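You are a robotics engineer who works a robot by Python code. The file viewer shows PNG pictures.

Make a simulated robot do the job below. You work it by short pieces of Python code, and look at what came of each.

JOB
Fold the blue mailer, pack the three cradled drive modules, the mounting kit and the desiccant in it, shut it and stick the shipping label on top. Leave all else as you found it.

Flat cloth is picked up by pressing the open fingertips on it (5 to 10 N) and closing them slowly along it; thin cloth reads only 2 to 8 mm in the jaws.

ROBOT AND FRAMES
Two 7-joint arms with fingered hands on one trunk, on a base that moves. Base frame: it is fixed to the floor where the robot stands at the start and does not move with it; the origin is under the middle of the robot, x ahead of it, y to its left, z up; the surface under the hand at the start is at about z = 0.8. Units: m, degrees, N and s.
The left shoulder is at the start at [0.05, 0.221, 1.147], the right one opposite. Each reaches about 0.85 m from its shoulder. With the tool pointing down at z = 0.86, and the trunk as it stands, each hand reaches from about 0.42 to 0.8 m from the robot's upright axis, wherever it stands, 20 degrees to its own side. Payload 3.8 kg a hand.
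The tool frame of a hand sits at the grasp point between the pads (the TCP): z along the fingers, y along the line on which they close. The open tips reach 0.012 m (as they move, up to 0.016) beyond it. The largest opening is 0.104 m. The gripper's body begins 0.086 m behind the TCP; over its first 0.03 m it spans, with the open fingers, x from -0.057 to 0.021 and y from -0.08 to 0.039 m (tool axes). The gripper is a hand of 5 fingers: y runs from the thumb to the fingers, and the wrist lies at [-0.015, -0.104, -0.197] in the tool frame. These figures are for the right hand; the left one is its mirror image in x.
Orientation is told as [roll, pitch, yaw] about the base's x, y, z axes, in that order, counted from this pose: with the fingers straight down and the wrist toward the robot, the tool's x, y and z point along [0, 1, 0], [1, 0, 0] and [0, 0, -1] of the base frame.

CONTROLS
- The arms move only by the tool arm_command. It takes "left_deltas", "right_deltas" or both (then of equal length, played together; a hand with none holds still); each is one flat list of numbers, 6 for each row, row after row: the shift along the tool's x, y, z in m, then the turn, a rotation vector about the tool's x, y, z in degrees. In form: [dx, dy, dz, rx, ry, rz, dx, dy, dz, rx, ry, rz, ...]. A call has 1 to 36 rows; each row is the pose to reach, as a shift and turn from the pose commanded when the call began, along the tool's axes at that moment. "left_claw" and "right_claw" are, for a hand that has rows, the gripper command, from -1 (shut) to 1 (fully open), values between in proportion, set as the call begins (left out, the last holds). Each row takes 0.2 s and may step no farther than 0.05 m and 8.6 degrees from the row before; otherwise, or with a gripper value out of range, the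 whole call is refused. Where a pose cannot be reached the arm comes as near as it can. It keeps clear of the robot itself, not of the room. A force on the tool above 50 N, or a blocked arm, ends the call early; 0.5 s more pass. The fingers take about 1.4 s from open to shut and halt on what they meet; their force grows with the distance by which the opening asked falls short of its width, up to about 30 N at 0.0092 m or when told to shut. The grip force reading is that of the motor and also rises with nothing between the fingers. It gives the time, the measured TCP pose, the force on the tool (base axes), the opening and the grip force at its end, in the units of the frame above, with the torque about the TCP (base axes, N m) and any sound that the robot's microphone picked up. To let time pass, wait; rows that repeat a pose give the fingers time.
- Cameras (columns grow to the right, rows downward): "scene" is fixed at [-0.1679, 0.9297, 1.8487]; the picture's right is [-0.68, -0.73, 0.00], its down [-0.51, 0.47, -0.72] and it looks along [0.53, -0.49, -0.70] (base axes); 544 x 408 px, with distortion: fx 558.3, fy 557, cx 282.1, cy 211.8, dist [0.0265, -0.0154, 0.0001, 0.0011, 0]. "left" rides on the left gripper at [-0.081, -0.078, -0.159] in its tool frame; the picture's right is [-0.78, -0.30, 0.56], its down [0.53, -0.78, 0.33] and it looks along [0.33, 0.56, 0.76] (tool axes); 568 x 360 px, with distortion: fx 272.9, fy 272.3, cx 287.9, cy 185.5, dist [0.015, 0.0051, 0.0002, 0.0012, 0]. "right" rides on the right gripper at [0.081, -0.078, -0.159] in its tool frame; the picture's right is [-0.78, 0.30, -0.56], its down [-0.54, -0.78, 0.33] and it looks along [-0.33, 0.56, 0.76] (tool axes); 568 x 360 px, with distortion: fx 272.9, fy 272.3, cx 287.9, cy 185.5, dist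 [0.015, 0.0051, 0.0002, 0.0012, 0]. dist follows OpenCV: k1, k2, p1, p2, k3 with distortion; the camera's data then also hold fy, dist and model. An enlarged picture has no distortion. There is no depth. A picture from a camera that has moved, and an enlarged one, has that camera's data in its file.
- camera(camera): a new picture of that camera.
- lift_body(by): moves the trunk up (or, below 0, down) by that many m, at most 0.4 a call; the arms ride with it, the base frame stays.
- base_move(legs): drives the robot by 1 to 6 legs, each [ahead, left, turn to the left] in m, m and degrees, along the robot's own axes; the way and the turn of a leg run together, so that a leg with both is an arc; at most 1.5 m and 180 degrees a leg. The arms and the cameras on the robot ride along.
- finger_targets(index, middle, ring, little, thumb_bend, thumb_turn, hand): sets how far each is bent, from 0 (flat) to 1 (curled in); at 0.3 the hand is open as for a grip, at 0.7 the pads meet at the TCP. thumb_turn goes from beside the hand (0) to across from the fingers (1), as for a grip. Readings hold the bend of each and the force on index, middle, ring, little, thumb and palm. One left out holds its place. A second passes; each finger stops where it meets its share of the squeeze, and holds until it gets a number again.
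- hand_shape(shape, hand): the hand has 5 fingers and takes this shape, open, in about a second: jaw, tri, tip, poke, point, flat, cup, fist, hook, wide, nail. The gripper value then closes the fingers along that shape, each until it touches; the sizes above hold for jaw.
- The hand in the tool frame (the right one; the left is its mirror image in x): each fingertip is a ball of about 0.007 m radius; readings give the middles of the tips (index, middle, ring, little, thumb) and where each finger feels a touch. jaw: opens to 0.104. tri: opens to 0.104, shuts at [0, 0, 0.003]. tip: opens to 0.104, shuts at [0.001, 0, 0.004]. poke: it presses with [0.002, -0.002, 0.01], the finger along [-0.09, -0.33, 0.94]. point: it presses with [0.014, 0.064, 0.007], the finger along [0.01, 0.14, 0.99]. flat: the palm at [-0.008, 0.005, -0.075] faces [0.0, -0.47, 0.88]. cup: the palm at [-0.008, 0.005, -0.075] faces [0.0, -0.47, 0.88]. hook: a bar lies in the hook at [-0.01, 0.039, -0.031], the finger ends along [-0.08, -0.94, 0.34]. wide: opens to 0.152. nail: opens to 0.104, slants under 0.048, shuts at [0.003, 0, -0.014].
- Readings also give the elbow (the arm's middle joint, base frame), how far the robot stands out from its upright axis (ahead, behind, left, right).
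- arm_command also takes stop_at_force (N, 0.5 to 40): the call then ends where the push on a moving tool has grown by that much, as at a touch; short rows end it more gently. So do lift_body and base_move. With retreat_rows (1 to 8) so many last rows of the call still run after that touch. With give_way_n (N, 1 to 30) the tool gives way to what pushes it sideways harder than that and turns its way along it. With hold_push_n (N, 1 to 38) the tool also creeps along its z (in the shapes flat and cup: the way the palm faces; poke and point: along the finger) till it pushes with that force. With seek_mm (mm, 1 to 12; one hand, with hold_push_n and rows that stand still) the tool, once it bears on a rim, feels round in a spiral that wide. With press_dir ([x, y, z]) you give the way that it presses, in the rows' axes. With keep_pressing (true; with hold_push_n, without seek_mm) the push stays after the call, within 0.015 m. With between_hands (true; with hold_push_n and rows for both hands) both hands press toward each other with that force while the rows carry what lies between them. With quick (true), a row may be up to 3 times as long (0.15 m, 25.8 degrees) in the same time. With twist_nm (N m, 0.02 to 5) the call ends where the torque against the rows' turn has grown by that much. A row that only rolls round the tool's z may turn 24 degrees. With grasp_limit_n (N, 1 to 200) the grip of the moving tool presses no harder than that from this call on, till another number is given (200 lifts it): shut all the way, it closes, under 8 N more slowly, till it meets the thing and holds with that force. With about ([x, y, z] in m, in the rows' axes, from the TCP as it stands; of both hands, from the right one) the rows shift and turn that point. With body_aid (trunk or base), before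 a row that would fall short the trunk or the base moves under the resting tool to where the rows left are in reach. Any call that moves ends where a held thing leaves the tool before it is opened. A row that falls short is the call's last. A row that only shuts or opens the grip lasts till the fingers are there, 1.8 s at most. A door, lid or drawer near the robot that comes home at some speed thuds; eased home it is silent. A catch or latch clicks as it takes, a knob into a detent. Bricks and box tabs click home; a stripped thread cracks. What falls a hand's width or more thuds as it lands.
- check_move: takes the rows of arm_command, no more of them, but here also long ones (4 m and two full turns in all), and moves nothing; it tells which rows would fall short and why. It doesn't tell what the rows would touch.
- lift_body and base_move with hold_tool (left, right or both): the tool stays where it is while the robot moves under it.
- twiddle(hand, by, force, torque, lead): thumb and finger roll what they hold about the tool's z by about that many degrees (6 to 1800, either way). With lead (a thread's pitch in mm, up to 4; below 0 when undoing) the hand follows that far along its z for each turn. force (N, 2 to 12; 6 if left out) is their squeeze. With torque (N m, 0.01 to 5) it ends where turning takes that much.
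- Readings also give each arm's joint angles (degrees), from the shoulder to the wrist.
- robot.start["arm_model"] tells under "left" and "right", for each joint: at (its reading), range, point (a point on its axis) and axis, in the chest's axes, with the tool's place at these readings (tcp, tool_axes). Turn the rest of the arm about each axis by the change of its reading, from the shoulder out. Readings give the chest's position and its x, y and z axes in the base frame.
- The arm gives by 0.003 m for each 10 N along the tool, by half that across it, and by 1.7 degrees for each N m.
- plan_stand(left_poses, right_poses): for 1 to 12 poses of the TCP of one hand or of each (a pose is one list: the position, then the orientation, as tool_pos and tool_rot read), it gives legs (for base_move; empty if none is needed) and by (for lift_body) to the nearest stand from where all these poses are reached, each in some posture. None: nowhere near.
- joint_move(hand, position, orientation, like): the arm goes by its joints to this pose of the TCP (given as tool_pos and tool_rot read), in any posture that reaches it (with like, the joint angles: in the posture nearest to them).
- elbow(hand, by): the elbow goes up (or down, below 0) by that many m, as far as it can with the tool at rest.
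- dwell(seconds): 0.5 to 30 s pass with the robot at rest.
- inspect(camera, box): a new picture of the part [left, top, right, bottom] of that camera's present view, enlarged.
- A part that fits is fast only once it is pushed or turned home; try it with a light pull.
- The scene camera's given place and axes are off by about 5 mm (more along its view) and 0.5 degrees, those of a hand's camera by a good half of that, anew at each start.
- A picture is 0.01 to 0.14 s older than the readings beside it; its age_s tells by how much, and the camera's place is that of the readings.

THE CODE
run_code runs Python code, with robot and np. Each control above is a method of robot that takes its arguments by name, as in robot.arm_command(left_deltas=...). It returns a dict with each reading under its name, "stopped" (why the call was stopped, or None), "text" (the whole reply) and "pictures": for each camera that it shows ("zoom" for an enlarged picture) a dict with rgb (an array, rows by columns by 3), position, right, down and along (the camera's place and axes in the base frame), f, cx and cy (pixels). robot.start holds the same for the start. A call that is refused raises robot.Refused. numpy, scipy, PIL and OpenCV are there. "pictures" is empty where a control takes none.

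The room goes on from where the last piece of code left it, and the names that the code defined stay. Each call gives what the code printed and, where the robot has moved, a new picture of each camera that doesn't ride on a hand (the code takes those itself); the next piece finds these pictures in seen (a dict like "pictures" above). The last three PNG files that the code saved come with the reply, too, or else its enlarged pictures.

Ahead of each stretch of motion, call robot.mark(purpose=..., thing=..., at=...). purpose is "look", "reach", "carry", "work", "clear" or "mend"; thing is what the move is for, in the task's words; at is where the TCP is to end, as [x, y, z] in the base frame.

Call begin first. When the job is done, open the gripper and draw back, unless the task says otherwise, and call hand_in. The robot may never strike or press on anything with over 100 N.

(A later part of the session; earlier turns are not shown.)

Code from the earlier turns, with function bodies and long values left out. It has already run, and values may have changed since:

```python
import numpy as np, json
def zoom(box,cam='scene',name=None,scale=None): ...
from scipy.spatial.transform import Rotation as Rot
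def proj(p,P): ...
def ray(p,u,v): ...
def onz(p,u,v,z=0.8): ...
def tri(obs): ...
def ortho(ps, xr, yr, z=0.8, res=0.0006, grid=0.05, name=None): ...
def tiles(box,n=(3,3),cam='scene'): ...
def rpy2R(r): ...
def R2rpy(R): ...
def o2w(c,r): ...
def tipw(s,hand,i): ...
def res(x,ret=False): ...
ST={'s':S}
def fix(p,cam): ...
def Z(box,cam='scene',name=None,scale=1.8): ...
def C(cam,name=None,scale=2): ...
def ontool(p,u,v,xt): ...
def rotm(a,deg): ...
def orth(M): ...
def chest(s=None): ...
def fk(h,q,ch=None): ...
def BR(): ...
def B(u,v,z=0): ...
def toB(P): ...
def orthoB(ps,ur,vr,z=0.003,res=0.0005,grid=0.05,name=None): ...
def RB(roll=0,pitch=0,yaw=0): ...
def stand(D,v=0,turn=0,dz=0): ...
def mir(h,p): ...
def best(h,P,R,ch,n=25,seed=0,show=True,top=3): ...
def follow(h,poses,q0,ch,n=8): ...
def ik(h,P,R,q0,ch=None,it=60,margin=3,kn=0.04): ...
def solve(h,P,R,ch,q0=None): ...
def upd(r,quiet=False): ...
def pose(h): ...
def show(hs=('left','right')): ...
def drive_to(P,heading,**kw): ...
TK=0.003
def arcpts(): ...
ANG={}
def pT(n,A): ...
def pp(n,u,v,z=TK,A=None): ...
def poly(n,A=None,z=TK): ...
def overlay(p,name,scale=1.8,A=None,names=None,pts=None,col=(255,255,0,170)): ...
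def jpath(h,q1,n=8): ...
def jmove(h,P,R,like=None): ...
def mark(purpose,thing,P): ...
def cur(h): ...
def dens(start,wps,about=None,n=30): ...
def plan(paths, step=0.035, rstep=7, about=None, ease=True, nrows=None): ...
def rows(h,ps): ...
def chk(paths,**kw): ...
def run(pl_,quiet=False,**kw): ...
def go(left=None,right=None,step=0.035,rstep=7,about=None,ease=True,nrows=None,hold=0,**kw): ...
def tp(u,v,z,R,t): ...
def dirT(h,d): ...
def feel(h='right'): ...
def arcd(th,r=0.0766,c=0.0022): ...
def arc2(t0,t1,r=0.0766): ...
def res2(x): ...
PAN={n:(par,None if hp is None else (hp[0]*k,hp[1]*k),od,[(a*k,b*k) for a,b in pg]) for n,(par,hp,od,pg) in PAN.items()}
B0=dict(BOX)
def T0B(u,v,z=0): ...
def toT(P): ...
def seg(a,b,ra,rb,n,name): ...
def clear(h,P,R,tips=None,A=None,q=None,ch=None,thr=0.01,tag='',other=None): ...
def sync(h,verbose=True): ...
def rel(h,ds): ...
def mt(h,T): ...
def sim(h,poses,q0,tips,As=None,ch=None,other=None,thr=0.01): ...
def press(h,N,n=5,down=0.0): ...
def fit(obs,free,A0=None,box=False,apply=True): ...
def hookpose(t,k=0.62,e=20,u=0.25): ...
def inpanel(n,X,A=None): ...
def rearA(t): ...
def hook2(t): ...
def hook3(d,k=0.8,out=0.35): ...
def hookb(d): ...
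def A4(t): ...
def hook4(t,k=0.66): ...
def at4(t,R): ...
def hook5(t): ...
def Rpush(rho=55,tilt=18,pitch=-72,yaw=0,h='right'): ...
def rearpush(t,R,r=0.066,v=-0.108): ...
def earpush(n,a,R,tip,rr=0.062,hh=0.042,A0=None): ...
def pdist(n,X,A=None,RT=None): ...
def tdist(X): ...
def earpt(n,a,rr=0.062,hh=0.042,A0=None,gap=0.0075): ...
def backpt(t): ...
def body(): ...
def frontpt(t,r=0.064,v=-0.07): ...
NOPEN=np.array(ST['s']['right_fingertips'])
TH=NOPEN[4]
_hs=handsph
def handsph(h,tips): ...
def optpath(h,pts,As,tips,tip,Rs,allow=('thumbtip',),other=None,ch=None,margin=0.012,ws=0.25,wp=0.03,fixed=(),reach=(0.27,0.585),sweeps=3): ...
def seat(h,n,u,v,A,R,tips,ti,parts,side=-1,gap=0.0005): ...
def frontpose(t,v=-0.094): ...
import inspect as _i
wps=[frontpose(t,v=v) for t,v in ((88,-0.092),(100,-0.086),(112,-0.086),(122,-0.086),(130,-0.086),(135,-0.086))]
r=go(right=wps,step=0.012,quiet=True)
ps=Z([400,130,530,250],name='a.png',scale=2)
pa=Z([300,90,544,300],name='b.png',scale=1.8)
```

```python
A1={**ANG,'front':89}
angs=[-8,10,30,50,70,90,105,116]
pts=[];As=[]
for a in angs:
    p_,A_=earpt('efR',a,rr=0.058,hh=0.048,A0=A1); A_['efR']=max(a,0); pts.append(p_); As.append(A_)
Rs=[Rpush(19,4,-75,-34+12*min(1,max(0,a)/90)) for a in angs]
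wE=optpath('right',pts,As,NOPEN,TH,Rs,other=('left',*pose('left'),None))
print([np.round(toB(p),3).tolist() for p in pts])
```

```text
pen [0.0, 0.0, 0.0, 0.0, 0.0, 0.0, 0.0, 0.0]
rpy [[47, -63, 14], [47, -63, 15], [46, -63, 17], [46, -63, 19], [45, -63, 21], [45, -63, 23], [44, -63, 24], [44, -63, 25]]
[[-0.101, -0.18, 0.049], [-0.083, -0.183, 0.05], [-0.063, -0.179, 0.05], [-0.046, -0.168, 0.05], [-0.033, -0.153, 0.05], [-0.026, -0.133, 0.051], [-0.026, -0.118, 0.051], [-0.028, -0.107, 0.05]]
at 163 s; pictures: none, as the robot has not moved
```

```python
sync('right',False)
wps=[frontpose(t,v=v) for t,v in ((120,-0.086),(108,-0.086),(96,-0.088),(86,-0.098),(81,-0.125))]+[wE[0]]
q=sim('right',wps[3:]+wE[1:],ST['s']['right_joints'] if 'right_joints' in ST['s'] else [-32,15,16,124,140,-41,-93],NOPEN,[{**A1,'efR':0}]*3+As[1:],other=('left',*pose('left'),None))
chk(dict(right=wps+wE[1:]))
```

```text
0 q[-41   8  21 131 139 -48 -96] e0.000/0 w[-0.2  -0.28  0.08] right front:thumbtip 4
    1 q[-42   6  26 129 140 -54 -95] e0.000/0 w[-0.2  -0.3   0.08] right front:thumbtip 9; efR:thumbtip 9
    2 q[-39  10  33 120 144 -62 -88] e0.000/0 w[-0.19 -0.36  0.07] right efR:thumbtip 8
    3 q[-34  11  34 118 141 -63 -85] e0.000/0 w[-0.17 -0.37  0.07] right efR:thumbtip 1
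    4 q[-30  12  33 116 138 -63 -82] e0.000/0 w[-0.15 -0.37  0.07] right efR:thumbtip 0
    5 q[-25  13  31 113 136 -63 -80] e0.000/0 w[-0.12 -0.36  0.07] right efR:thumbtip 0
    6 q[-22  14  29 113 133 -62 -79] e0.000/0 w[-0.11 -0.34  0.07] right efR:thumbtip 0
    7 q[-20  14  26 113 131 -61 -77] e0.000/0 w[-0.09 -0.33  0.07] right efR:thumbtip 0
    8 q[-19  14  24 113 129 -60 -77] e0.000/0 w[-0.09 -0.31  0.07] right efR:thumbtip 0
    9 q[-19  13  23 114 128 -59 -77] e0.000/0 w[-0.09 -0.3   0.07] right efR:thumbtip 0
CHECK 9 every row is in reach
right fingertips at the last pose, as now bent (base frame): [[0.429, -0.223, 0.956], [0.406, -0.286, 0.915], [0.418, -0.299, 0.909], [0.428, -0.309, 0.907], [0.383, -0.252, 0.852]]
at 163 s; pictures: scene
```

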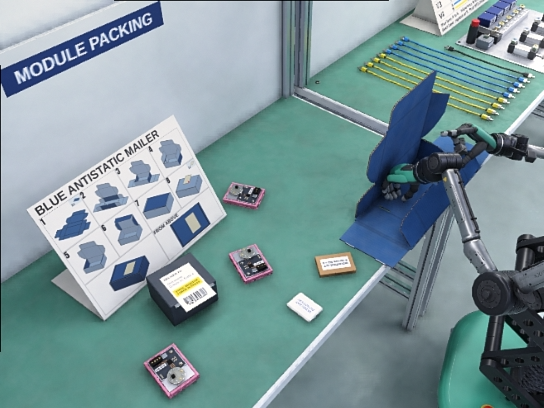

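```python
sync('right',False)
mark('reach','front right ear of the mailer',wps[-1][0])
r=go(right=wps,step=0.018,quiet=True); print(r['stopped']); feel('right'); feel('left')
ps=Z([400,130,530,250],name='a.png',scale=2)
overlay(ps,'a.png',2,{**ANG,'front':89},names=['front','efL','efR','inR','sideL'])
```

```text
None
right tcpB [-0.078  -0.1753  0.1032] rpyB [ 46.8 -63.7  14.2] F [ 0.2 -0.   0.9] open 0.1036 ff [0.1, 0.1, 0.0, 0.0, 0.1, 0.0] q [-41.  12.  32. 120. 147. -62. -92.]
    idx [-0.0514 -0.1673  0.1547] mid [-0.0923 -0.2202  0.1126] thumb [-0.1022 -0.1796  0.0501]
    touch None tips [-0.0006, 0.0584, 0.0023] [0.0001, -0.0585, 0.0023] T [ 0.02 -0.01  0.  ]
left tcpB [0.0306 0.0622 0.0138] rpyB [-0.4 -1.6 -9.9] F [ 3.9 -1.3 19.2] open 0.0132 ff [0.0, 0.0, 0.1, 0.0, 18.7, 0.0] q [ 35.   6. -48. 102.   8. -80.  26.]
    idx [0.0426 0.0542 0.0106] mid [0.0444 0.0708 0.01  ] thumb [0.0184 0.0648 0.0116]
    touch [None, None, None, None, [-0.004, -0.0145, 0.0112]] tips [-0.0058, 0.0131, 0.0036] [0.0005, -0.0125, 0.0018] T [-0.04  0.27  0.02]
at 166 s; pictures: scene, a.png
```

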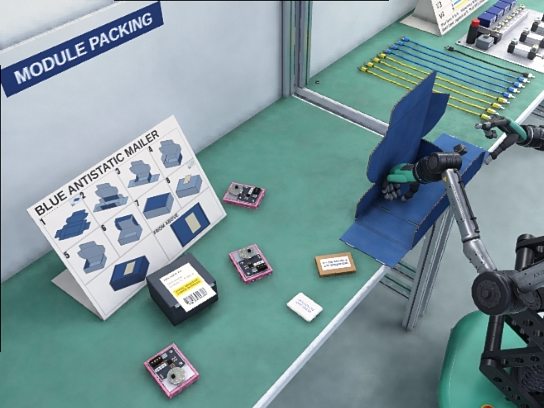

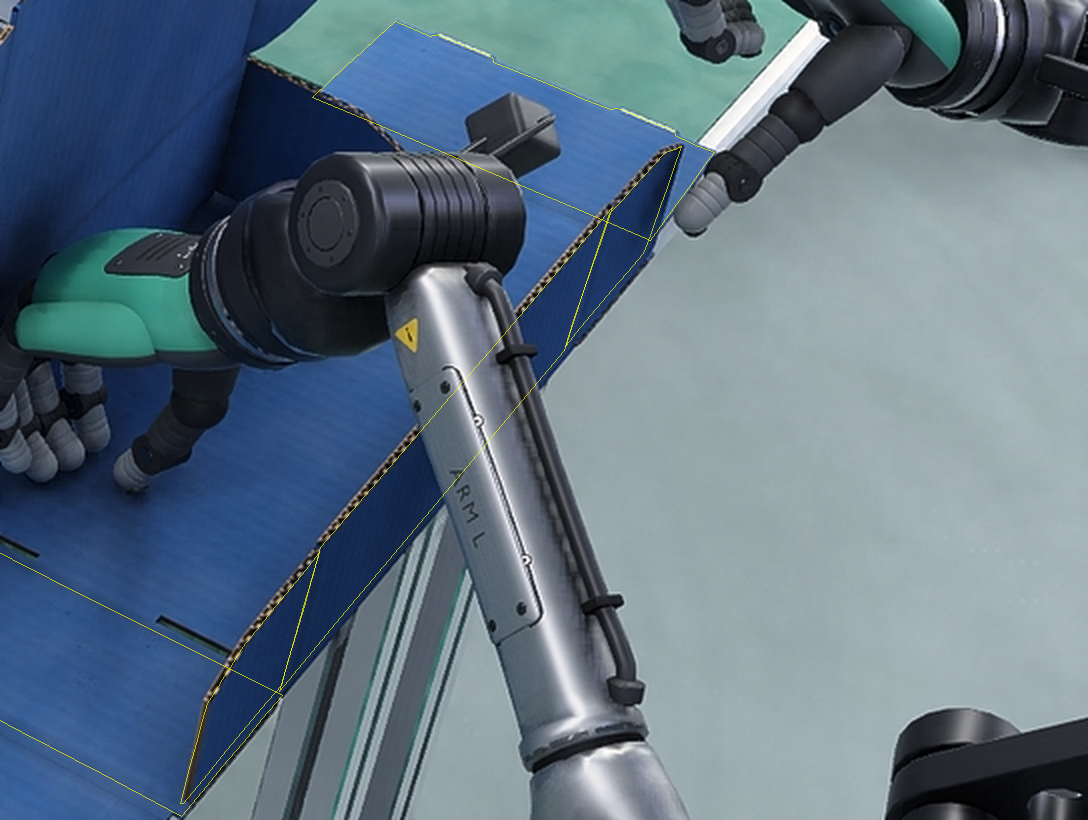

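```python
ANG['front']=89.5
p_,A_=earpt('efR',124,rr=0.058,hh=0.048); wlast=(p_-wE[-1][1]@TH,wE[-1][1])
sync('right',False)
mark('work','front right ear of the mailer',wlast[0])
r=go(right=wE[1:]+[wlast],step=0.016,quiet=True); print(r['stopped']); feel('right'); feel('left')
ps=Z([400,130,530,250],name='a.png',scale=2)
overlay(ps,'a.png',2,{**ANG,'efR':122},names=['front','efL','efR','inR','sideL'])
pl_c=C('left','c.png'); overlay(pl_c,'c.png',2,{**ANG,'efR':122},names=['front','efR','erR'])
pr=C('right','b.png'); overlay(pr,'b.png',2,{**ANG,'efR':122},names=['front','efR','erR'])
```

```text
None
right tcpB [-0.0072 -0.0894  0.1038] rpyB [ 43.6 -62.4  25.2] F [ 0.  -0.6 -0.3] open 0.099 ff [0.1, 0.0, 0.0, 0.0, 0.9, 0.0] q [-22.  20.  19. 115. 136. -53. -83.]
    idx [ 0.0185 -0.076   0.1546] mid [-0.0149 -0.1355  0.1148] thumb [-0.03   -0.0995  0.0506]
    touch [None, None, None, None, [0.0053, -0.0589, 0.0061]] tips [-0.0006, 0.0584, 0.0023] [-0.0014, -0.0587, 0.0022] T [-0.08  0.02  0.03]
left tcpB [0.0303 0.0622 0.0141] rpyB [-0.3 -1.6 -9.9] F [ 2.7  0.  22.2] open 0.0121 ff [0.1, 0.0, 0.0, 0.0, 22.5, 0.0] q [ 35.   6. -48. 102.   8. -80.  26.]
    idx [0.0423 0.0542 0.0109] mid [0.0441 0.0708 0.0103] thumb [0.0185 0.0643 0.0111]
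    touch [None, None, None, None, [-0.004, -0.0141, 0.0106]] tips [-0.0058, 0.0131, 0.0036] [0.0, -0.0121, 0.0027] T [-0.01  0.29  0.02]
at 168 s; pictures: scene, a.png, c.png, b.png
```

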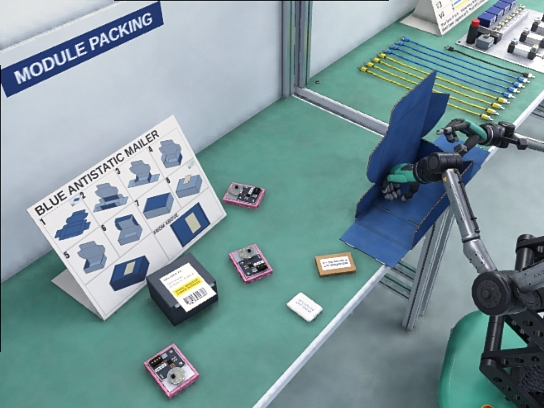

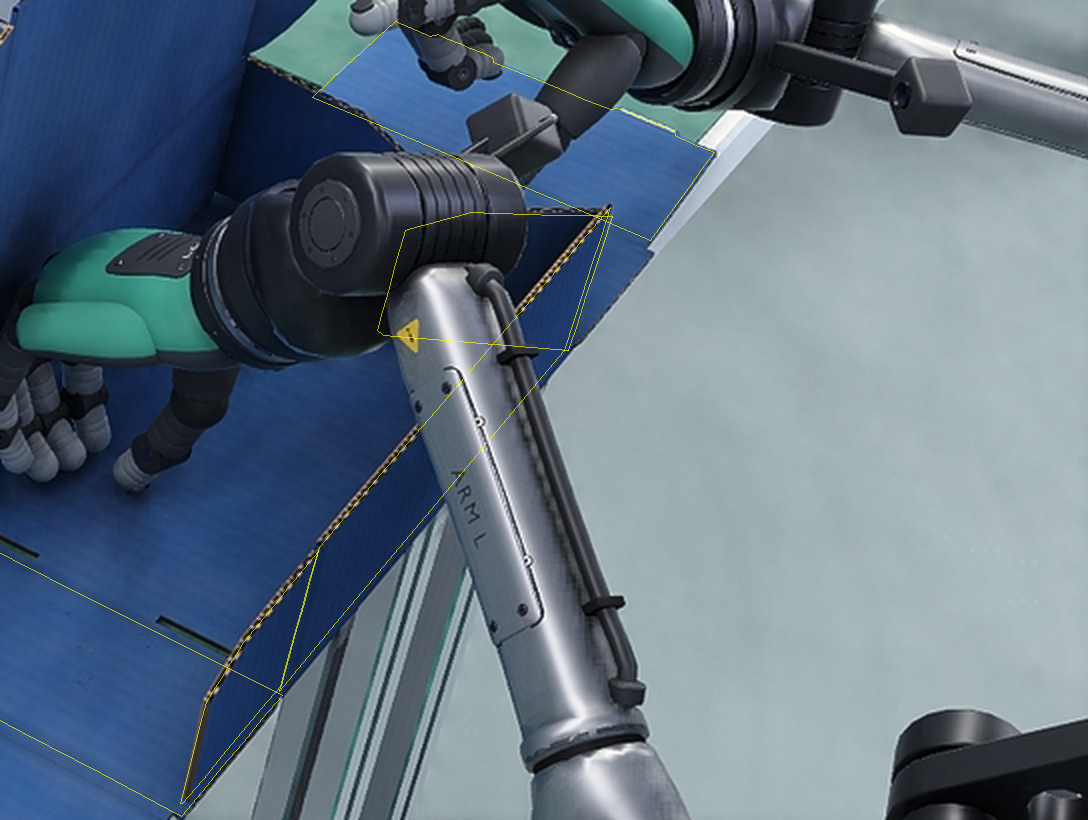

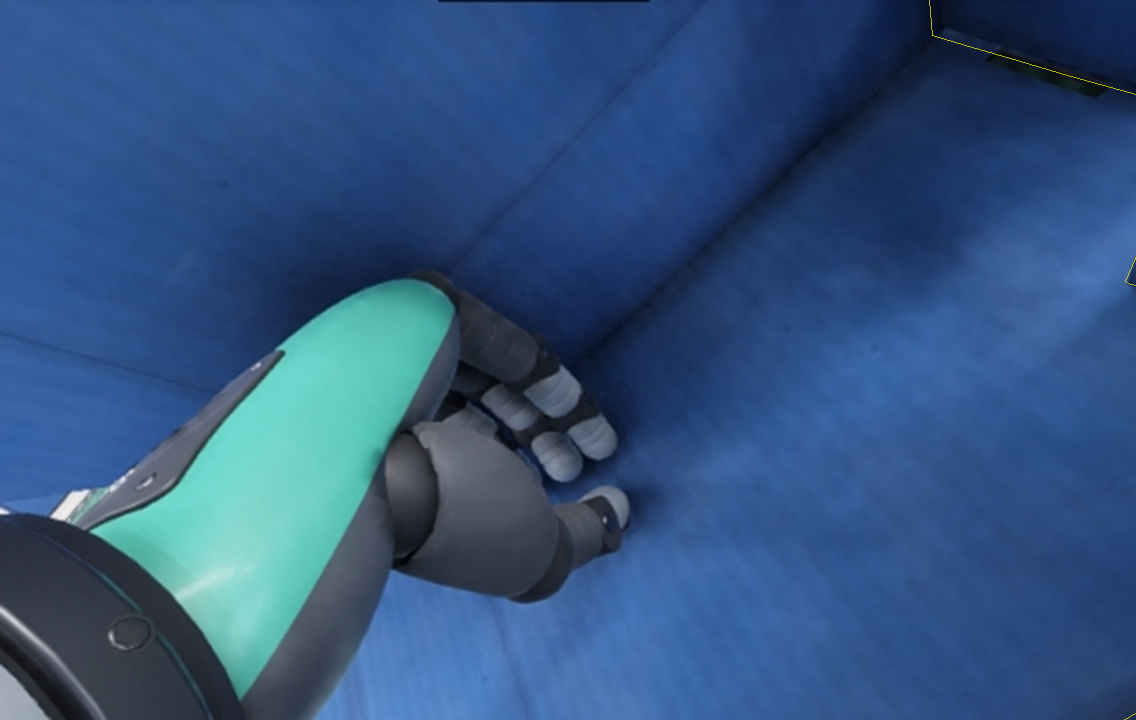

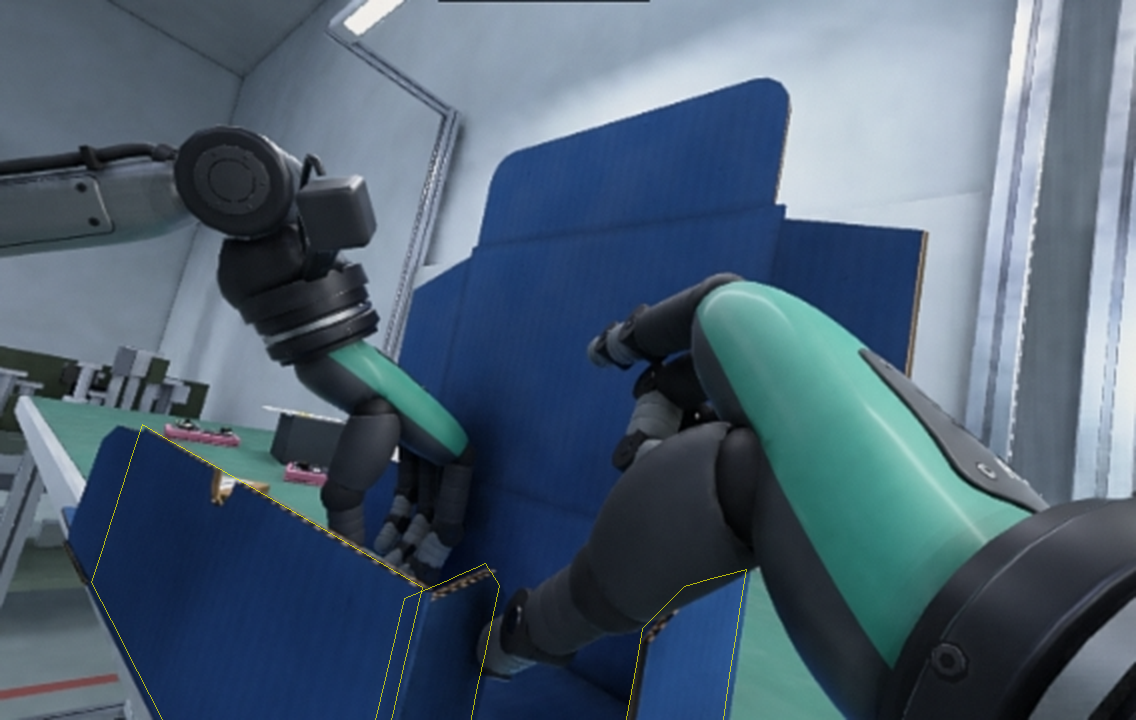

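```python
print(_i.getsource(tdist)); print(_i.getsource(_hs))
for T_ in ([-0.197,-0.187],[-0.197,-0.244],[-0.197,0],[-0.190,0.2],[-0.13,-0.187],[-0.13,-0.244]):
    print(T_,np.round(toB(T0B(T_[0],T_[1],0) if callable(T0B) else 0),3) if False else np.round(toB(B0(T_[0],T_[1],0)),3))
print('shoulders',[np.round(toB(fk(h,np.zeros(7))[2][1]),3) for h in ('left','right')])
print([ (j['range']) for j in robot.start['arm_model']['right']['joints']] if 'joints' in robot.start['arm_model']['right'] else robot.start['arm_model']['right'])
print(ST['s'].keys())
```

```text
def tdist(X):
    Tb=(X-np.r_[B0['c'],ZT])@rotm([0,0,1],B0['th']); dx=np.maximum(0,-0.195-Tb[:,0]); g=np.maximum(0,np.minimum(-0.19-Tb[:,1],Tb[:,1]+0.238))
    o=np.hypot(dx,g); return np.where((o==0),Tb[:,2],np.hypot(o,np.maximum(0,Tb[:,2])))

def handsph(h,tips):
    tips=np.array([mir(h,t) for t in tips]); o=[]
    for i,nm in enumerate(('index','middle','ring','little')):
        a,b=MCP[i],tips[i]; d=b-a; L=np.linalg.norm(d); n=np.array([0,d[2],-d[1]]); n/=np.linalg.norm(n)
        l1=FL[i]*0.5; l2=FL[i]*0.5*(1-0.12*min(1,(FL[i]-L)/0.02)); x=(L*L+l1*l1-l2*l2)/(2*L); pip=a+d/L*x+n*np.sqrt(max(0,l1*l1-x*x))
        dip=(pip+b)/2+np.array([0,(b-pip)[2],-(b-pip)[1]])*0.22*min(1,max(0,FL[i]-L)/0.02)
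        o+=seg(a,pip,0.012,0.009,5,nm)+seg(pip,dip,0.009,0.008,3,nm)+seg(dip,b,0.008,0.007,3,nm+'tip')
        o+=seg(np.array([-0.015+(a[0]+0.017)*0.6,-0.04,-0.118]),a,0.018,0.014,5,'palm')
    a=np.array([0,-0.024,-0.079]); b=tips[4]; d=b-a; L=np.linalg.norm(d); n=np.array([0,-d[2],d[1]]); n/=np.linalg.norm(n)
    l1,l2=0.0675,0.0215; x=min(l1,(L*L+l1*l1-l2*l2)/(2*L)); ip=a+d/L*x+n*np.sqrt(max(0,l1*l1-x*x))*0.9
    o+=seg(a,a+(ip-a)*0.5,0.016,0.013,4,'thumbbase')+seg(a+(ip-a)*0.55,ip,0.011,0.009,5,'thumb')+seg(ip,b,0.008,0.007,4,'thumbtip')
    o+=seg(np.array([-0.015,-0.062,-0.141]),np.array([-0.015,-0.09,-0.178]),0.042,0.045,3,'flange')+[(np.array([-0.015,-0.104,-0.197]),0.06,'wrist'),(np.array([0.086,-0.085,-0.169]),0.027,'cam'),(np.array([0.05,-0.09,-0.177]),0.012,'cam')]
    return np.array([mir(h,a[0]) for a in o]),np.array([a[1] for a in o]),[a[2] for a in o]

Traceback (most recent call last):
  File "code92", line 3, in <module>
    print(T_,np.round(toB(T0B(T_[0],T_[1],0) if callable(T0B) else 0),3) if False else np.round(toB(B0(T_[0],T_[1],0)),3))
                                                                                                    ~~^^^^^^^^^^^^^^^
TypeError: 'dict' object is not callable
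at 168 s; pictures: none, as the robot has not moved
```

```python
for T_ in ([-0.197,-0.187],[-0.197,-0.244],[-0.197,0],[-0.190,0.2],[-0.13,-0.187],[-0.13,-0.244]):
    print(T_,np.round(toB(T0B(T_[0],T_[1],0)),3))
print('shoulders',[np.round(toB(fk(h,np.zeros(7))[2][1]),3) for h in ('left','right')])
print(robot.start['arm_model']['right'])
print([k for k in ST['s'].keys()])
```

```text
[-0.197, -0.187] [-0.069 -0.161  0.   ]
[-0.197, -0.244] [-0.069 -0.218  0.   ]
[-0.197, 0] [-0.069  0.026  0.   ]
[-0.19, 0.2] [-0.062  0.226  0.   ]
[-0.13, -0.187] [-0.002 -0.161  0.   ]
[-0.13, -0.244] [-0.002 -0.218  0.   ]
shoulders [array([-0.466,  0.23 ,  0.346]), array([-0.343, -0.194,  0.346])]
{'at': [115.77, 12.3, -83.69, 95.57, -108.58, 93.72, -98.4], 'range': [[-66.0, 170.0], [-23.0, 147.0], [-147.0, 147.0], [2.0, 144.0], [-164.0, 164.0], [-115.0, 115.0], [-172.0, 172.0]], 'point': [[0.0397, -0.1522, 0.0002], [0.0397, -0.2213, 0.0002], [0.1168, -0.2399, 0.0374], [0.3009, -0.2547, 0.1299], [0.3331, -0.1546, 0.1586], [0.3458, 0.0656, 0.1919], [0.3847, 0.0656, 0.153]], 'axis': [[0.0, -1.0, -0.0001], [0.4349, 0.0001, -0.9005], [0.8798, -0.213, 0.4249], [-0.4534, -0.1076, 0.8848], [0.0567, 0.9872, 0.1491], [-0.6987, 0.1459, -0.7004], [0.708, 0.0003, -0.7062]], 'slides': [False, False, False, False, False, False, False], 'tcp': [0.4769, 0.0806, 0.0113], 'tool_axes': [[-0.0004, 1.0, 0.0001], [0.9901, 0.0004, 0.1404], [0.1404, 0.0001, -0.9901]]}
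['stopped', 'text', 'clock', 'left_tool_pos', 'left_tool_rot', 'left_contact_force', 'left_still pressing with', 'left_ft_torque', 'left_opening', 'left_grip_force', 'left_shape', 'left_bend', 'left_finger forces', 'left_fingertips', 'left_touch', 'left_joint angles', 'left_elbow', 'right_tool_pos', 'right_tool_rot', 'right_contact_force', 'right_ft_torque', 'right_opening', 'right_grip_force', 'right_shape', 'right_bend', 'right_finger forces', 'right_fingertips', 'right_touch', 'right_joint angles', 'right_elbow', "right joints allow a turn about the tool's z of", 'trunk travel left (down, up)', 'robot x, y, heading', 'stands out', 'chest position', 'chest axes', 'pictures']
at 168 s; pictures: none, as the robot has not moved
```

```python
def Rh(head,dip,tilt,h='right'):
    # fingers heading `head` deg toward the middle, `dip` below level, y axis tilted outward by `tilt`
    s=1 if h=='right' else -1
    return BR()@rotm([0,0,s],head)@rotm([0,1,0],dip)@rotm([s,0,0],tilt)@rpy2R([0,-90,0])
def hdt(R,h='right'):
    s=1 if h=='right' else -1
    M=BR().T@R; z=M[:,2]; head=s*np.degrees(np.arctan2(z[1],z[0])); dip=-np.degrees(np.arcsin(z[2]))
    M2=(rotm([0,0,s],head)@rotm([0,1,0],dip)).T@M; y=M2[:,1]; return np.round([head,dip,np.degrees(np.arctan2(-s*y[1],y[2]))]).astype(int).tolist()
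print(hdt(pose('right')[1]),hdt(frontpose(0)[1]))
qR=np.array(ST['s']['right_joint angles'])
A0={**ANG,'efR':88}
def sidept(th,u=-0.066,r=0.062,gap=0.009,side='R',A=None):
    A={**(A or A0),'side'+side:th}; s=1 if side=='L' else -1
    return pp('side'+side,u,s*(0.1273+r),-gap,A),A
p0,Aa=sidept(0,gap=0.012)
for head,dip,tilt in [(45,10,0),(35,5,0),(30,0,0),(25,0,15),(35,0,15),(20,-5,0),(35,-10,0),(45,-15,0)]:
    R=Rh(head,dip,tilt); print(head,dip,tilt); sim('right',[(p0-R@TH,R)],qR,NOPEN,[Aa])
```

```text
[72, 20, 20] [51, 15, -3]
45 10 0
    0 q[ -29   -2   33  106  143  -75 -117] e0.000/0 w[-0.2  -0.34 -0.02] right sideR:thumb -8; spR:thumb -6; inR:thumb -3
35 5 0
    0 q[ -28  -11   34  106  145  -75 -125] e0.000/0 w[-0.22 -0.32 -0.04] right sideR:thumb -6; spR:thumb -3; inR:thumb 1
30 0 0
    0 q[ -27  -14   35  104  148  -78 -130] e0.000/0 w[-0.23 -0.3  -0.06] right sideR:thumb -4; spR:thumb -0; inR:thumb 4
25 0 15
    0 q[ -28  -20   34  105  153  -70 -124] e0.000/0 w[-0.25 -0.28 -0.06] right sideR:thumb -4; spR:thumb 0; inR:thumb 4
35 0 15
    0 q[ -26  -13   34  102  152  -73 -116] e0.000/0 w[-0.23 -0.31 -0.06] right sideR:thumb -5; spR:thumb -2; inR:thumb -1
20 -5 0
    0 q[ -26  -20   34  102  153  -80 -141] e0.000/0 w[-0.24 -0.27 -0.07] right sideR:thumb -1; spR:thumb 4; inR:thumb 9
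35 -10 0
    0 q[ -21  -11   35   93  154  -90 -130] e0.000/0 w[-0.21 -0.31 -0.09] right sideR:thumb -1; spR:thumb 2; inR:thumb 4
45 -15 0
    0 q[ -16   -4   34   85  156  -99 -124] e0.000/0 w[-0.18 -0.33 -0.11] right sideR:thumb 1; spR:thumb 2; inR:thumb 2
at 168 s; pictures: none, as the robot has not moved
```

```python
pa=Z([330,60,490,220],name='a.png',scale=1.8)
overlay(pa,'a.png',1.8,{**ANG,'efR':122},names=['rear','lid','tuck','dustR','dustL','erR','erL'])
def pan_gap(n1,n2,A):
    P=poly(n1,A); P=np.vstack([np.linspace(a,b,15) for a,b in zip(P,np.roll(P,-1,0))]); return pdist(n2,P,A).min()
for rear in (90,85,82,80,78):
    print(rear,[round(1000*min(pan_gap('dustR','inR',{**A0,'rear':rear,'sideR':t}),pan_gap('inR','dustR',{**A0,'rear':rear,'sideR':t}))) for t in (60,65,70,75,80,85,90)])
PL,RL=pose('left'); thL=tipw(ST['s'],'left',4); tl=RL.T@(thL-PL)
def rearfree(P,R,tips=None):
    c,r_,nm=handsph('left',ST['s']['left_fingertips'] if tips is None else tips); X=P+c@R.T
    for a in np.arange(100,60,-0.5):
        A={**A0,'rear':a}; d=np.minimum(pdist('rear',X,A),pdist('lid',X,A))-r_
        side=[(toB(x)[0]) for x in X]
        Rm,t=pT('rear',A); n_=BR()@Rm[:,2]; sd=(X-pp('rear',0.1,0,TK,A))@n_-r_
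        if sd.min()>-0.0005: return a,nm[sd.argmin()],np.round(toB(X[sd.argmin()]),3)
for ro,pi,ya in [(0,-1.6,-10),(0,-1.6,-20),(0,-1.6,-30),(0,-1.6,-40),(0,4,-10),(0,8,-10),(0,3,-25),(-6,3,-20)]:
    R=RB(ro,pi,ya); P=thL-R@tl; q,ep,er,_=ik('left',P,R,ST['s']['left_joint angles'])
    print(ro,pi,ya,rearfree(P,R),np.round(q),[round(toB(P+R@np.array(t))[2],4) for t in ST['s']['left_fingertips']],'cam',np.round(toB(P+R@np.array([-0.086,-0.085,-0.169])),3))
```

```text
90 [27, 13, 0, 0, 0, 0, 0]
85 [27, 14, 0, 0, 0, 1, 4]
82 [27, 14, 1, 1, 3, 6, 8]
80 [28, 16, 5, 5, 7, 9, 11]
78 [29, 18, 10, 9, 10, 12, 13]
0 -1.6 -10 (np.float64(91.0), 'middle', array([0.072, 0.065, 0.048])) [ 35.   6. -48. 102.   9. -80.  27.] [np.float64(0.0109), np.float64(0.0103), np.float64(0.0145), np.float64(0.0269), np.float64(0.0111)] cam [-0.073 -0.007  0.181]
0 -1.6 -20 (np.float64(89.0), 'ring', array([0.074, 0.074, 0.052])) [ 37.   8. -48. 102.  17. -77.  17.] [np.float64(0.0109), np.float64(0.0103), np.float64(0.0145), np.float64(0.0269), np.float64(0.0111)] cam [-0.084  0.01   0.181]
0 -1.6 -30 (np.float64(87.5), 'little', array([0.076, 0.082, 0.062])) [ 39.  10. -48. 101.  26. -74.   7.] [np.float64(0.0109), np.float64(0.0103), np.float64(0.0145), np.float64(0.0269), np.float64(0.0111)] cam [-0.092  0.029  0.181]
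0 -1.6 -40 (np.float64(85.0), 'little', array([0.078, 0.072, 0.062])) [ 41.  11. -48.  98.  35. -73.  -3.] [np.float64(0.0109), np.float64(0.0103), np.float64(0.0145), np.float64(0.0269), np.float64(0.0111)] cam [-0.096  0.048  0.181]
0 4 -10 (np.float64(87.0), 'middle', array([0.076, 0.064, 0.043])) [ 38.   4. -48.  98.  12. -85.  25.] [np.float64(0.0084), np.float64(0.008), np.float64(0.012), np.float64(0.0243), np.float64(0.0111)] cam [-0.056 -0.01   0.187]
0 8 -10 (np.float64(83.5), 'middle', array([0.078, 0.064, 0.039])) [ 40.   2. -47.  95.  14. -88.  25.] [np.float64(0.0067), np.float64(0.0063), np.float64(0.0102), np.float64(0.0223), np.float64(0.0111)] cam [-0.044 -0.012  0.191]
0 3 -25 (np.float64(84.5), 'ring', array([0.078, 0.067, 0.048])) [ 40.   7. -48.  98.  23. -80.  12.] [np.float64(0.0088), np.float64(0.0084), np.float64(0.0124), np.float64(0.0247), np.float64(0.0111)] cam [-0.076  0.013  0.186]
-6 3 -20 (np.float64(83.0), 'ring', array([0.078, 0.076, 0.045])) [ 38.   7. -44.  98.  24. -80.  16.] [np.float64(0.0095), np.float64(0.0073), np.float64(0.0096), np.float64(0.0203), np.float64(0.0111)] cam [-0.064  0.022  0.194]
at 168 s; pictures: a.png
```

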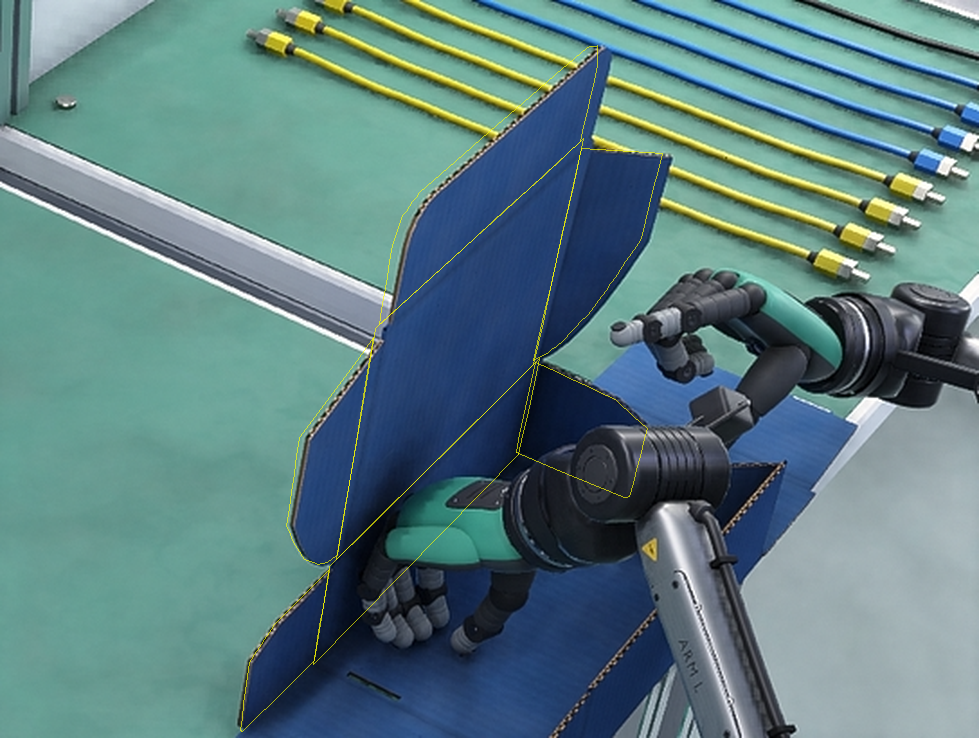

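```python
A0={**ANG,'efR':88,'rear':80}
ths=[0,12,25,40,55,68,80,89]
us=[-0.064,-0.064,-0.063,-0.062,-0.060,-0.057,-0.052,-0.047]
rs=[0.062,0.062,0.062,0.062,0.062,0.060,0.056,0.05]
gs=[0.013,0.011,0.010,0.009,0.008,0.0075,0.0075,0.0075]
pts=[];As=[]
for t,u,r_,g in zip(ths,us,rs,gs):
    p_,A_=sidept(t,u,r_,g,A=A0); pts.append(p_); As.append(A_)
Rs=[Rh(*x) for x in [(33,-7,0),(33,-8,0),(33,-9,0),(33,-10,3),(33,-10,10),(35,-8,20),(40,-2,30),(45,5,35)]]
wS=optpath('right',pts,As,NOPEN,TH,Rs,allow=('thumbtip','thumbdist'),other=('left',*pose('left'),None),fixed=(0,))
print([hdt(w[1]) for w in wS])
R0=wS[0][1]
pre=[(earpt('efR',100,0.058,0.048)[0],pose('right')[1]),(earpt('efR',72,0.058,0.048)[0],Rh(64,17,16)),(B(-0.07,-0.18,0.04),Rh(52,10,10)),(B(-0.105,-0.193,0.018),Rh(40,0,3)),(B(-0.108,-0.198,-0.012),R0),(B(-0.088,-0.194,-0.014),R0)]
pre=[(p-R@TH,R) for p,R in pre]
sim('right',pre+wS,qR,NOPEN,[{**A0,'efR':100,'rear':91},{**A0,'efR':80,'rear':91}]+[{**A0,'efR':80}]*4+As,other=('left',*pose('left'),None))
```

```text
pen [1.15, 0.01, 0.0, 0.0, 0.0, 0.0, 0.0, 0.0]
rpy [[-180, -83, -147], [176, -75, -144], [169, -73, -138], [159, -70, -129], [143, -68, -110], [121, -66, -86], [108, -65, -71], [104, -65, -66]]
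[[33, -7, 0], [32, -15, 1], [30, -16, 3], [29, -18, 7], [31, -17, 13], [33, -12, 20], [36, -8, 24], [37, -6, 25]]
    0 q[  28  -20   62   60  161 -112  -60] e0.062/27 w[-0.02 -0.19 -0.12] right base:forearm 10; efR:thumbtip 0; sideR:thumbbase -14; spR:palm -4; inR:palm -14; TABLE:wrist -60; OTHER:cam-cam 11
    1 q[  37  -20   79   60  161 -112  -51] e0.081/28 w[-0.01 -0.21 -0.11] right base:forearm -1; front:forearm 1; efR:forearm 2; sideR:forearm -14; spR:thumbbase -6; inR:palm -14; TABLE:wrist -43
    2 q[  79  -17  144   74  161 -112   -1] e0.066/27 w[-0.   -0.16 -0.06] right base:forearm -20; front:forearm -12; efR:forearm -39; erR:forearm 1; sideR:forearm -20; spR:thumb -11; inR:thumb -11; TABLE:wrist -60
    3 q[  74  -12  144   69  161 -112   -1] e0.080/32 w[-0.01 -0.2  -0.08] right base:forearm -1; front:forearm -26; efR:forearm -36; sideR:forearm -38; spR:forearm 1; inR:forearm 8; TABLE:wrist -60
    4 q[ -28  -15   37   98  153  -91 -129] e0.000/0 w[-0.26 -0.31 -0.08] right 
    5 q[ -25  -14   37   97  152  -89 -130] e0.000/0 w[-0.24 -0.31 -0.08] right sideR:thumbtip 7
    6 q[ -22  -13   36   96  151  -87 -129] e0.000/0 w[-0.22 -0.31 -0.08] right sideR:thumb -2; spR:thumb 1; inR:thumb 3
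    7 q[ -18  -14   38   93  155  -93 -130] e0.000/0 w[-0.21 -0.3  -0.09] right sideR:thumb 3; spR:thumb 5; inR:thumb 7
    8 q[ -19  -17   38   97  156  -91 -128] e0.000/0 w[-0.21 -0.29 -0.08] right sideR:thumbtip 3; spR:thumb 7; inR:thumb 9
    9 q[ -19  -20   37   99  157  -88 -125] e0.000/0 w[-0.21 -0.27 -0.07] right sideR:thumbtip 2; spR:thumb 9
    10 q[ -22  -20   34  104  158  -82 -120] e0.000/0 w[-0.21 -0.26 -0.06] right sideR:thumbtip 1
    11 q[ -25  -20   31  110  156  -72 -114] e0.000/0 w[-0.21 -0.26 -0.03] right sideR:thumbtip 1
    12 q[ -27  -19   29  113  154  -66 -110] e0.000/0 w[-0.21 -0.25 -0.02] right sideR:thumbtip 1
    13 q[ -27  -18   27  113  152  -63 -110] e0.000/0 w[-0.21 -0.25 -0.02] right efR:thumbtip 3; sideR:thumbtip 1
at 168 s; pictures: none, as the robot has not moved
```

```python
print([ (np.round(toB(P),3).tolist(),hdt(R)) for P,R in pre])
print(hdt(pose('right')[1]), ST['s']['right_tool_rot'], qR, hdt(Rh(64,17,16)))
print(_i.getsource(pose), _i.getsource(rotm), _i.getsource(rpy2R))
```

```text
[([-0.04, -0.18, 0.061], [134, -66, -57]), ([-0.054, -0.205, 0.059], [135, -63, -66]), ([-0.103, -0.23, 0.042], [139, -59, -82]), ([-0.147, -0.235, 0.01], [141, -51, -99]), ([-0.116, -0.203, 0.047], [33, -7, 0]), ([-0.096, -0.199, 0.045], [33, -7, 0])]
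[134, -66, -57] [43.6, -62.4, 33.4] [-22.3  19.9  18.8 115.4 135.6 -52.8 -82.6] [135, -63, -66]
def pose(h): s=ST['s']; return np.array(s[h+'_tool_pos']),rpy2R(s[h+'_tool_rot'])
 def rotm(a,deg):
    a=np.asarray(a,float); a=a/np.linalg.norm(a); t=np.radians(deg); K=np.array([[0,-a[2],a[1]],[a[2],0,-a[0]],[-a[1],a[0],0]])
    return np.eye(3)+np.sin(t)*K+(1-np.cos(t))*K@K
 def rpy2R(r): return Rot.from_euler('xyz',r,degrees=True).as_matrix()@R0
at 168 s; pictures: none, as the robot has not moved
```

```python
R0=np.array([[0,1,0],[1,0,0],[0,0,-1.]])
print(hdt(pose('right')[1]))
import types,copy,builtins
def used_globals():
    g=globals(); o=set()
    def names(co):
        s=set(co.co_names)
        for c in co.co_consts:
            if isinstance(c,types.CodeType): s|=names(c)
        return s
    for k,f in list(g.items()):
        if isinstance(f,types.FunctionType) and f.__globals__ is g: o|={n for n in names(f.__code__) if n in g and not isinstance(g[n],(types.FunctionType,types.ModuleType,type))}
    return sorted(o)
print(used_globals())
CONST={k:copy.deepcopy(globals()[k]) for k in ['R0','W','ZT','TK','TH','IX','NOPEN','OPEN','SHUT','NAIL','MCP','FL','B0','U','V'] if k in globals()}
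FUN={k:v for k,v in globals().items() if isinstance(v,types.FunctionType)}
def guard():
    for k,v in CONST.items(): assert repr(v)==repr(globals()[k]),k
    for k,v in FUN.items(): assert isinstance(globals()[k],types.FunctionType),k
_run0=run
def run(pl_,quiet=False,**kw): guard(); return _run0(pl_,quiet,**kw)
print({k:v for k,v in CONST.items() if k in('W','ZT','TK','TH','IX','U','V','B0')})
Ru=wS[0][1]
pre=[(earpt('efR',100,0.058,0.048)[0],pose('right')[1]),(earpt('efR',72,0.058,0.048)[0],Rh(64,17,16)),(B(-0.07,-0.18,0.04),Rh(52,10,10)),(B(-0.105,-0.193,0.018),Rh(40,0,3)),(B(-0.108,-0.198,-0.012),Ru),(B(-0.088,-0.194,-0.014),Ru)]
pre=[(p-R@TH,R) for p,R in pre]
sim('right',pre+wS,qR,NOPEN,[{**A0,'efR':100,'rear':91},{**A0,'efR':80,'rear':91}]+[{**A0,'efR':80}]*4+As,other=('left',*pose('left'),None))
```

```text
[72, 20, 20]
['A0', 'A00', 'AM', 'ANG', 'ANG0', 'B0', 'BOX', 'CMD', 'CORR', 'FL', 'HULL', 'MCP', 'NAIL', 'NOPEN', 'OBST', 'PAN', 'Pr', 'R0', 'R00', 'R58', 'Rr', 'S', 'ST', 'TH', 'THP', 'TK', 'U', 'W', 'X0', 'Xp', 'ZT', 'a0', 'cams', 'ft', 'hx', 'names', 'obs', 'ps0', 'qn', 'r0', 'r_', 'robot', 'sd', 't0', 'x']
{'W': array([0., 0., 1.]), 'ZT': 0.8003, 'TK': 0.003, 'TH': array([-0.0006, -0.0598,  0.0022]), 'IX': array([-0.0004,  0.0578,  0.0022]), 'B0': {'c': array([ 0.5208, -0.0983]), 'th': 8.18}, 'U': array([0.9898, 0.1423, 0.    ]), 'V': array([-0.1423,  0.9898,  0.    ])}
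    0 q[-21  20  22 113 136 -56 -81] e0.000/0 w[-0.09 -0.32  0.07] right efR:thumbtip 0
    1 q[-25  12  28 114 137 -59 -86] e0.000/0 w[-0.12 -0.34  0.06] right efR:thumbtip 8
    2 q[ -30   -2   35  115  142  -69 -100] e0.000/0 w[-0.19 -0.35  0.03] right 
    3 q[ -31  -14   38  109  148  -83 -117] e0.000/0 w[-0.25 -0.33 -0.03] right 
    4 q[ -27  -16   39   98  152  -92 -128] e0.000/0 w[-0.26 -0.31 -0.08] right 
    5 q[ -24  -15   38   97  151  -90 -129] e0.000/0 w[-0.24 -0.31 -0.08] right sideR:thumbtip 7
    6 q[ -21  -14   37   96  150  -87 -129] e0.000/0 w[-0.22 -0.31 -0.08] right sideR:thumb -2; spR:thumb 1; inR:thumb 3
    7 q[ -18  -15   38   93  155  -93 -129] e0.000/0 w[-0.21 -0.3  -0.09] right sideR:thumb 3; spR:thumb 5; inR:thumb 7
    8 q[ -19  -17   38   97  155  -91 -128] e0.000/0 w[-0.21 -0.29 -0.08] right sideR:thumbtip 3; spR:thumb 7; inR:thumb 9
    9 q[ -19  -20   37   99  157  -88 -125] e0.000/0 w[-0.21 -0.27 -0.07] right sideR:thumbtip 2; spR:thumb 9
    10 q[ -22  -20   34  104  158  -82 -120] e0.000/0 w[-0.21 -0.26 -0.06] right sideR:thumbtip 1
    11 q[ -25  -20   31  110  156  -72 -114] e0.000/0 w[-0.21 -0.26 -0.03] right sideR:thumbtip 1
    12 q[ -27  -19   29  113  154  -66 -110] e0.000/0 w[-0.21 -0.25 -0.02] right sideR:thumbtip 1
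    13 q[ -27  -18   27  113  152  -63 -110] e0.000/0 w[-0.21 -0.25 -0.02] right efR:thumbtip 3; sideR:thumbtip 1
at 168 s; pictures: none, as the robot has not moved
```

```python
sync('right',False)
c_=chk(dict(right=pre+wS),step=0.02)
if 'every row is in reach' in c_['text']:
    mark('reach','right side flap of the mailer',pre[4][0])
    r=go(right=pre[:5],step=0.022,quiet=True); print(r['stopped']); feel('right'); feel('left')
    ps=Z([400,130,530,250],name='a.png',scale=2)
    overlay(ps,'a.png',2,{**ANG,'efR':88},names=['front','efL','efR','inR','sideL'])
    pr=C('right','b.png'); overlay(pr,'b.png',2,{**ANG,'efR':88},names=['front','efR','erR','sideR','inR'],pts=[wS[0][0]+wS[0][1]@TH])
```

```text
CHECK 21 right hand would fall short: row 16, 17, 18, 19, 20 (row 16: the arm would meet the robot's body; short by 0.007 m and 2.0 degrees; another posture of the arm reaches the last pose; with body_aid the robot looks for a place from which the rows are in reach)
right fingertips at the last pose, as now bent (base frame): [[0.398, -0.328, 0.958], [0.355, -0.345, 0.894], [0.36, -0.359, 0.883], [0.363, -0.371, 0.876], [0.372, -0.286, 0.853]]
at 168 s; pictures: scene
```

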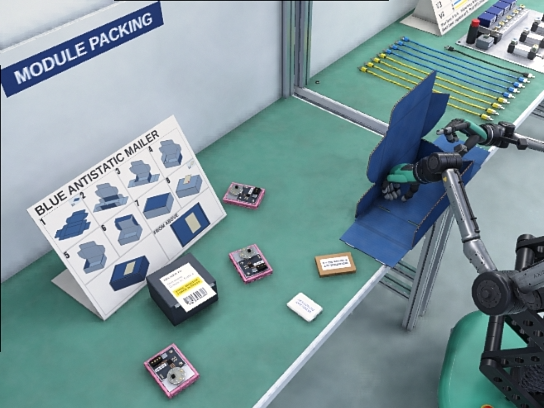

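```python
def penfun(h,tips,tip,allow,other=None,margin=0.010):
    c,r,nm=handsph(h,mt(h,tips)); tip=mir(h,tip); base=[a[:-3] for a in allow]
    m=np.array([(-0.0005 if (n.endswith('dist') and n[:-4] in base) else 0.002 if n in base else margin) for n in nm]); use=np.array([n not in allow for n in nm])
    if other is not None:
        h2,P2,R2,t2=other; c2,r2,_=handsph(h2,ST['s'][h2+'_fingertips'] if t2 is None else t2); X2=P2+c2@R2.T
    def pen(p,R,RT):
        X=(p-R@tip+c@R.T)[use]; d=tdist(X)
        for n in PAN: d=np.minimum(d,pdist(n,X,RT=RT[n]))
        if other is not None: d=np.minimum(d,(np.linalg.norm(X[:,None]-X2[None],axis=2)-r2).min(1)-0.012)
        return (np.maximum(0,m[use]-(d-r[use]))**2).sum()*2e4
    return pen
def dppath(h,pts,As,tips,tip,grid,allow,Rstart,Rend=None,other=None,extra=None,ws=3.,margin=0.010):
    pen=penfun(h,tips,tip,allow,other,margin); Rg=[Rh(*g,h) for g in grid]; Q=Rot.from_matrix(Rg).as_quat()
    Dm=(2*np.arccos(np.clip(np.abs(Q@Q.T),0,1)))**2*ws; an=lambda R:(2*np.arccos(np.clip(np.abs(Q@Rot.from_matrix(R).as_quat()),0,1)))**2*ws
    cost=an(Rstart)*0.3; back=[]; PE=[]
    for i,(p,A) in enumerate(zip(pts,As)):
        RT={n:pT(n,A) for n in PAN}; pe=np.array([pen(p,R,RT)+(extra(i,p,R,g) if extra else 0) for R,g in zip(Rg,grid)]); PE.append(pe)
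        if i: M=cost[:,None]+Dm; back.append(M.argmin(0)); cost=M.min(0)
        cost=cost+pe
    if Rend is not None: cost=cost+an(Rend)*0.5
    k=[int(cost.argmin())]
    for b in back[::-1]: k.append(int(b[k[-1]]))
    k=k[::-1]; print([grid[j] for j in k],[round(float(PE[i][j]),2) for i,j in enumerate(k)])
    return [(p-Rg[j]@mir(h,tip),Rg[j]) for p,j in zip(pts,k)]
import itertools,time
t_=time.time()
grid=list(itertools.product([38,45,52],[-24,-18,-12,-6,0,8],[-24,-16,-8,0,8,16,24,32]))
WR=np.array([-0.015,-0.104,-0.197])
ex=lambda i,p,R,g: max(0,toB(p-R@TH+R@WR)[1]+0.305)**2*1e4
wS=dppath('right',pts,As,NOPEN,TH,grid,('thumbtip','thumbdist'),Rh(40,0,0),Rh(52,8,32),other=('left',*pose('left'),None),extra=ex); print(time.time()-t_)
sim('right',wS,[-24,-15,38,97,151,-90,-129],NOPEN,As,other=('left',*pose('left'),None))
```

```text
[(38, -18, -8), (38, -18, -8), (38, -18, -8), (38, -18, -8), (45, -18, -8), (52, -12, 0), (52, -6, 8), (52, 0, 8)] [0.0, 0.0, 0.0, 0.0, 0.0, 0.0, 0.29, 0.36]
5.387006044387817
    0 q[ -14   -9   38   84  153 -103 -134] e0.000/0 w[-0.19 -0.31 -0.11] right sideR:thumb 3; spR:thumb 5; inR:thumb 6
    1 q[ -15  -10   38   88  153 -101 -132] e0.000/0 w[-0.19 -0.32 -0.1 ] right sideR:thumbtip 4; spR:thumb 6; inR:thumb 8
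    2 q[ -16  -11   38   93  153  -99 -131] e0.000/0 w[-0.19 -0.31 -0.08] right sideR:thumbtip 3; spR:thumb 7; inR:thumb 10
    3 q[ -18  -13   38   97  153  -97 -130] e0.000/0 w[-0.19 -0.31 -0.07] right sideR:thumbtip 2; spR:thumb 10
    4 q[ -17  -10   36   98  153  -96 -125] e0.000/0 w[-0.17 -0.31 -0.05] right sideR:thumbtip 1
    5 q[ -19   -6   33  102  151  -88 -113] e0.000/0 w[-0.16 -0.31 -0.03] right sideR:thumbtip 0; inR:indexdist 10
    6 q[ -22   -7   31  108  148  -78 -107] e0.000/0 w[-0.16 -0.3  -0.01] right sideR:thumbtip 1; inR:indextip 6
    7 q[ -23   -6   30  111  143  -72 -106] e0.000/0 w[-0.16 -0.3   0.01] right efR:thumbtip 3; sideR:thumbtip 1; inR:indextip 9
at 168 s; pictures: none, as the robot has not moved
```

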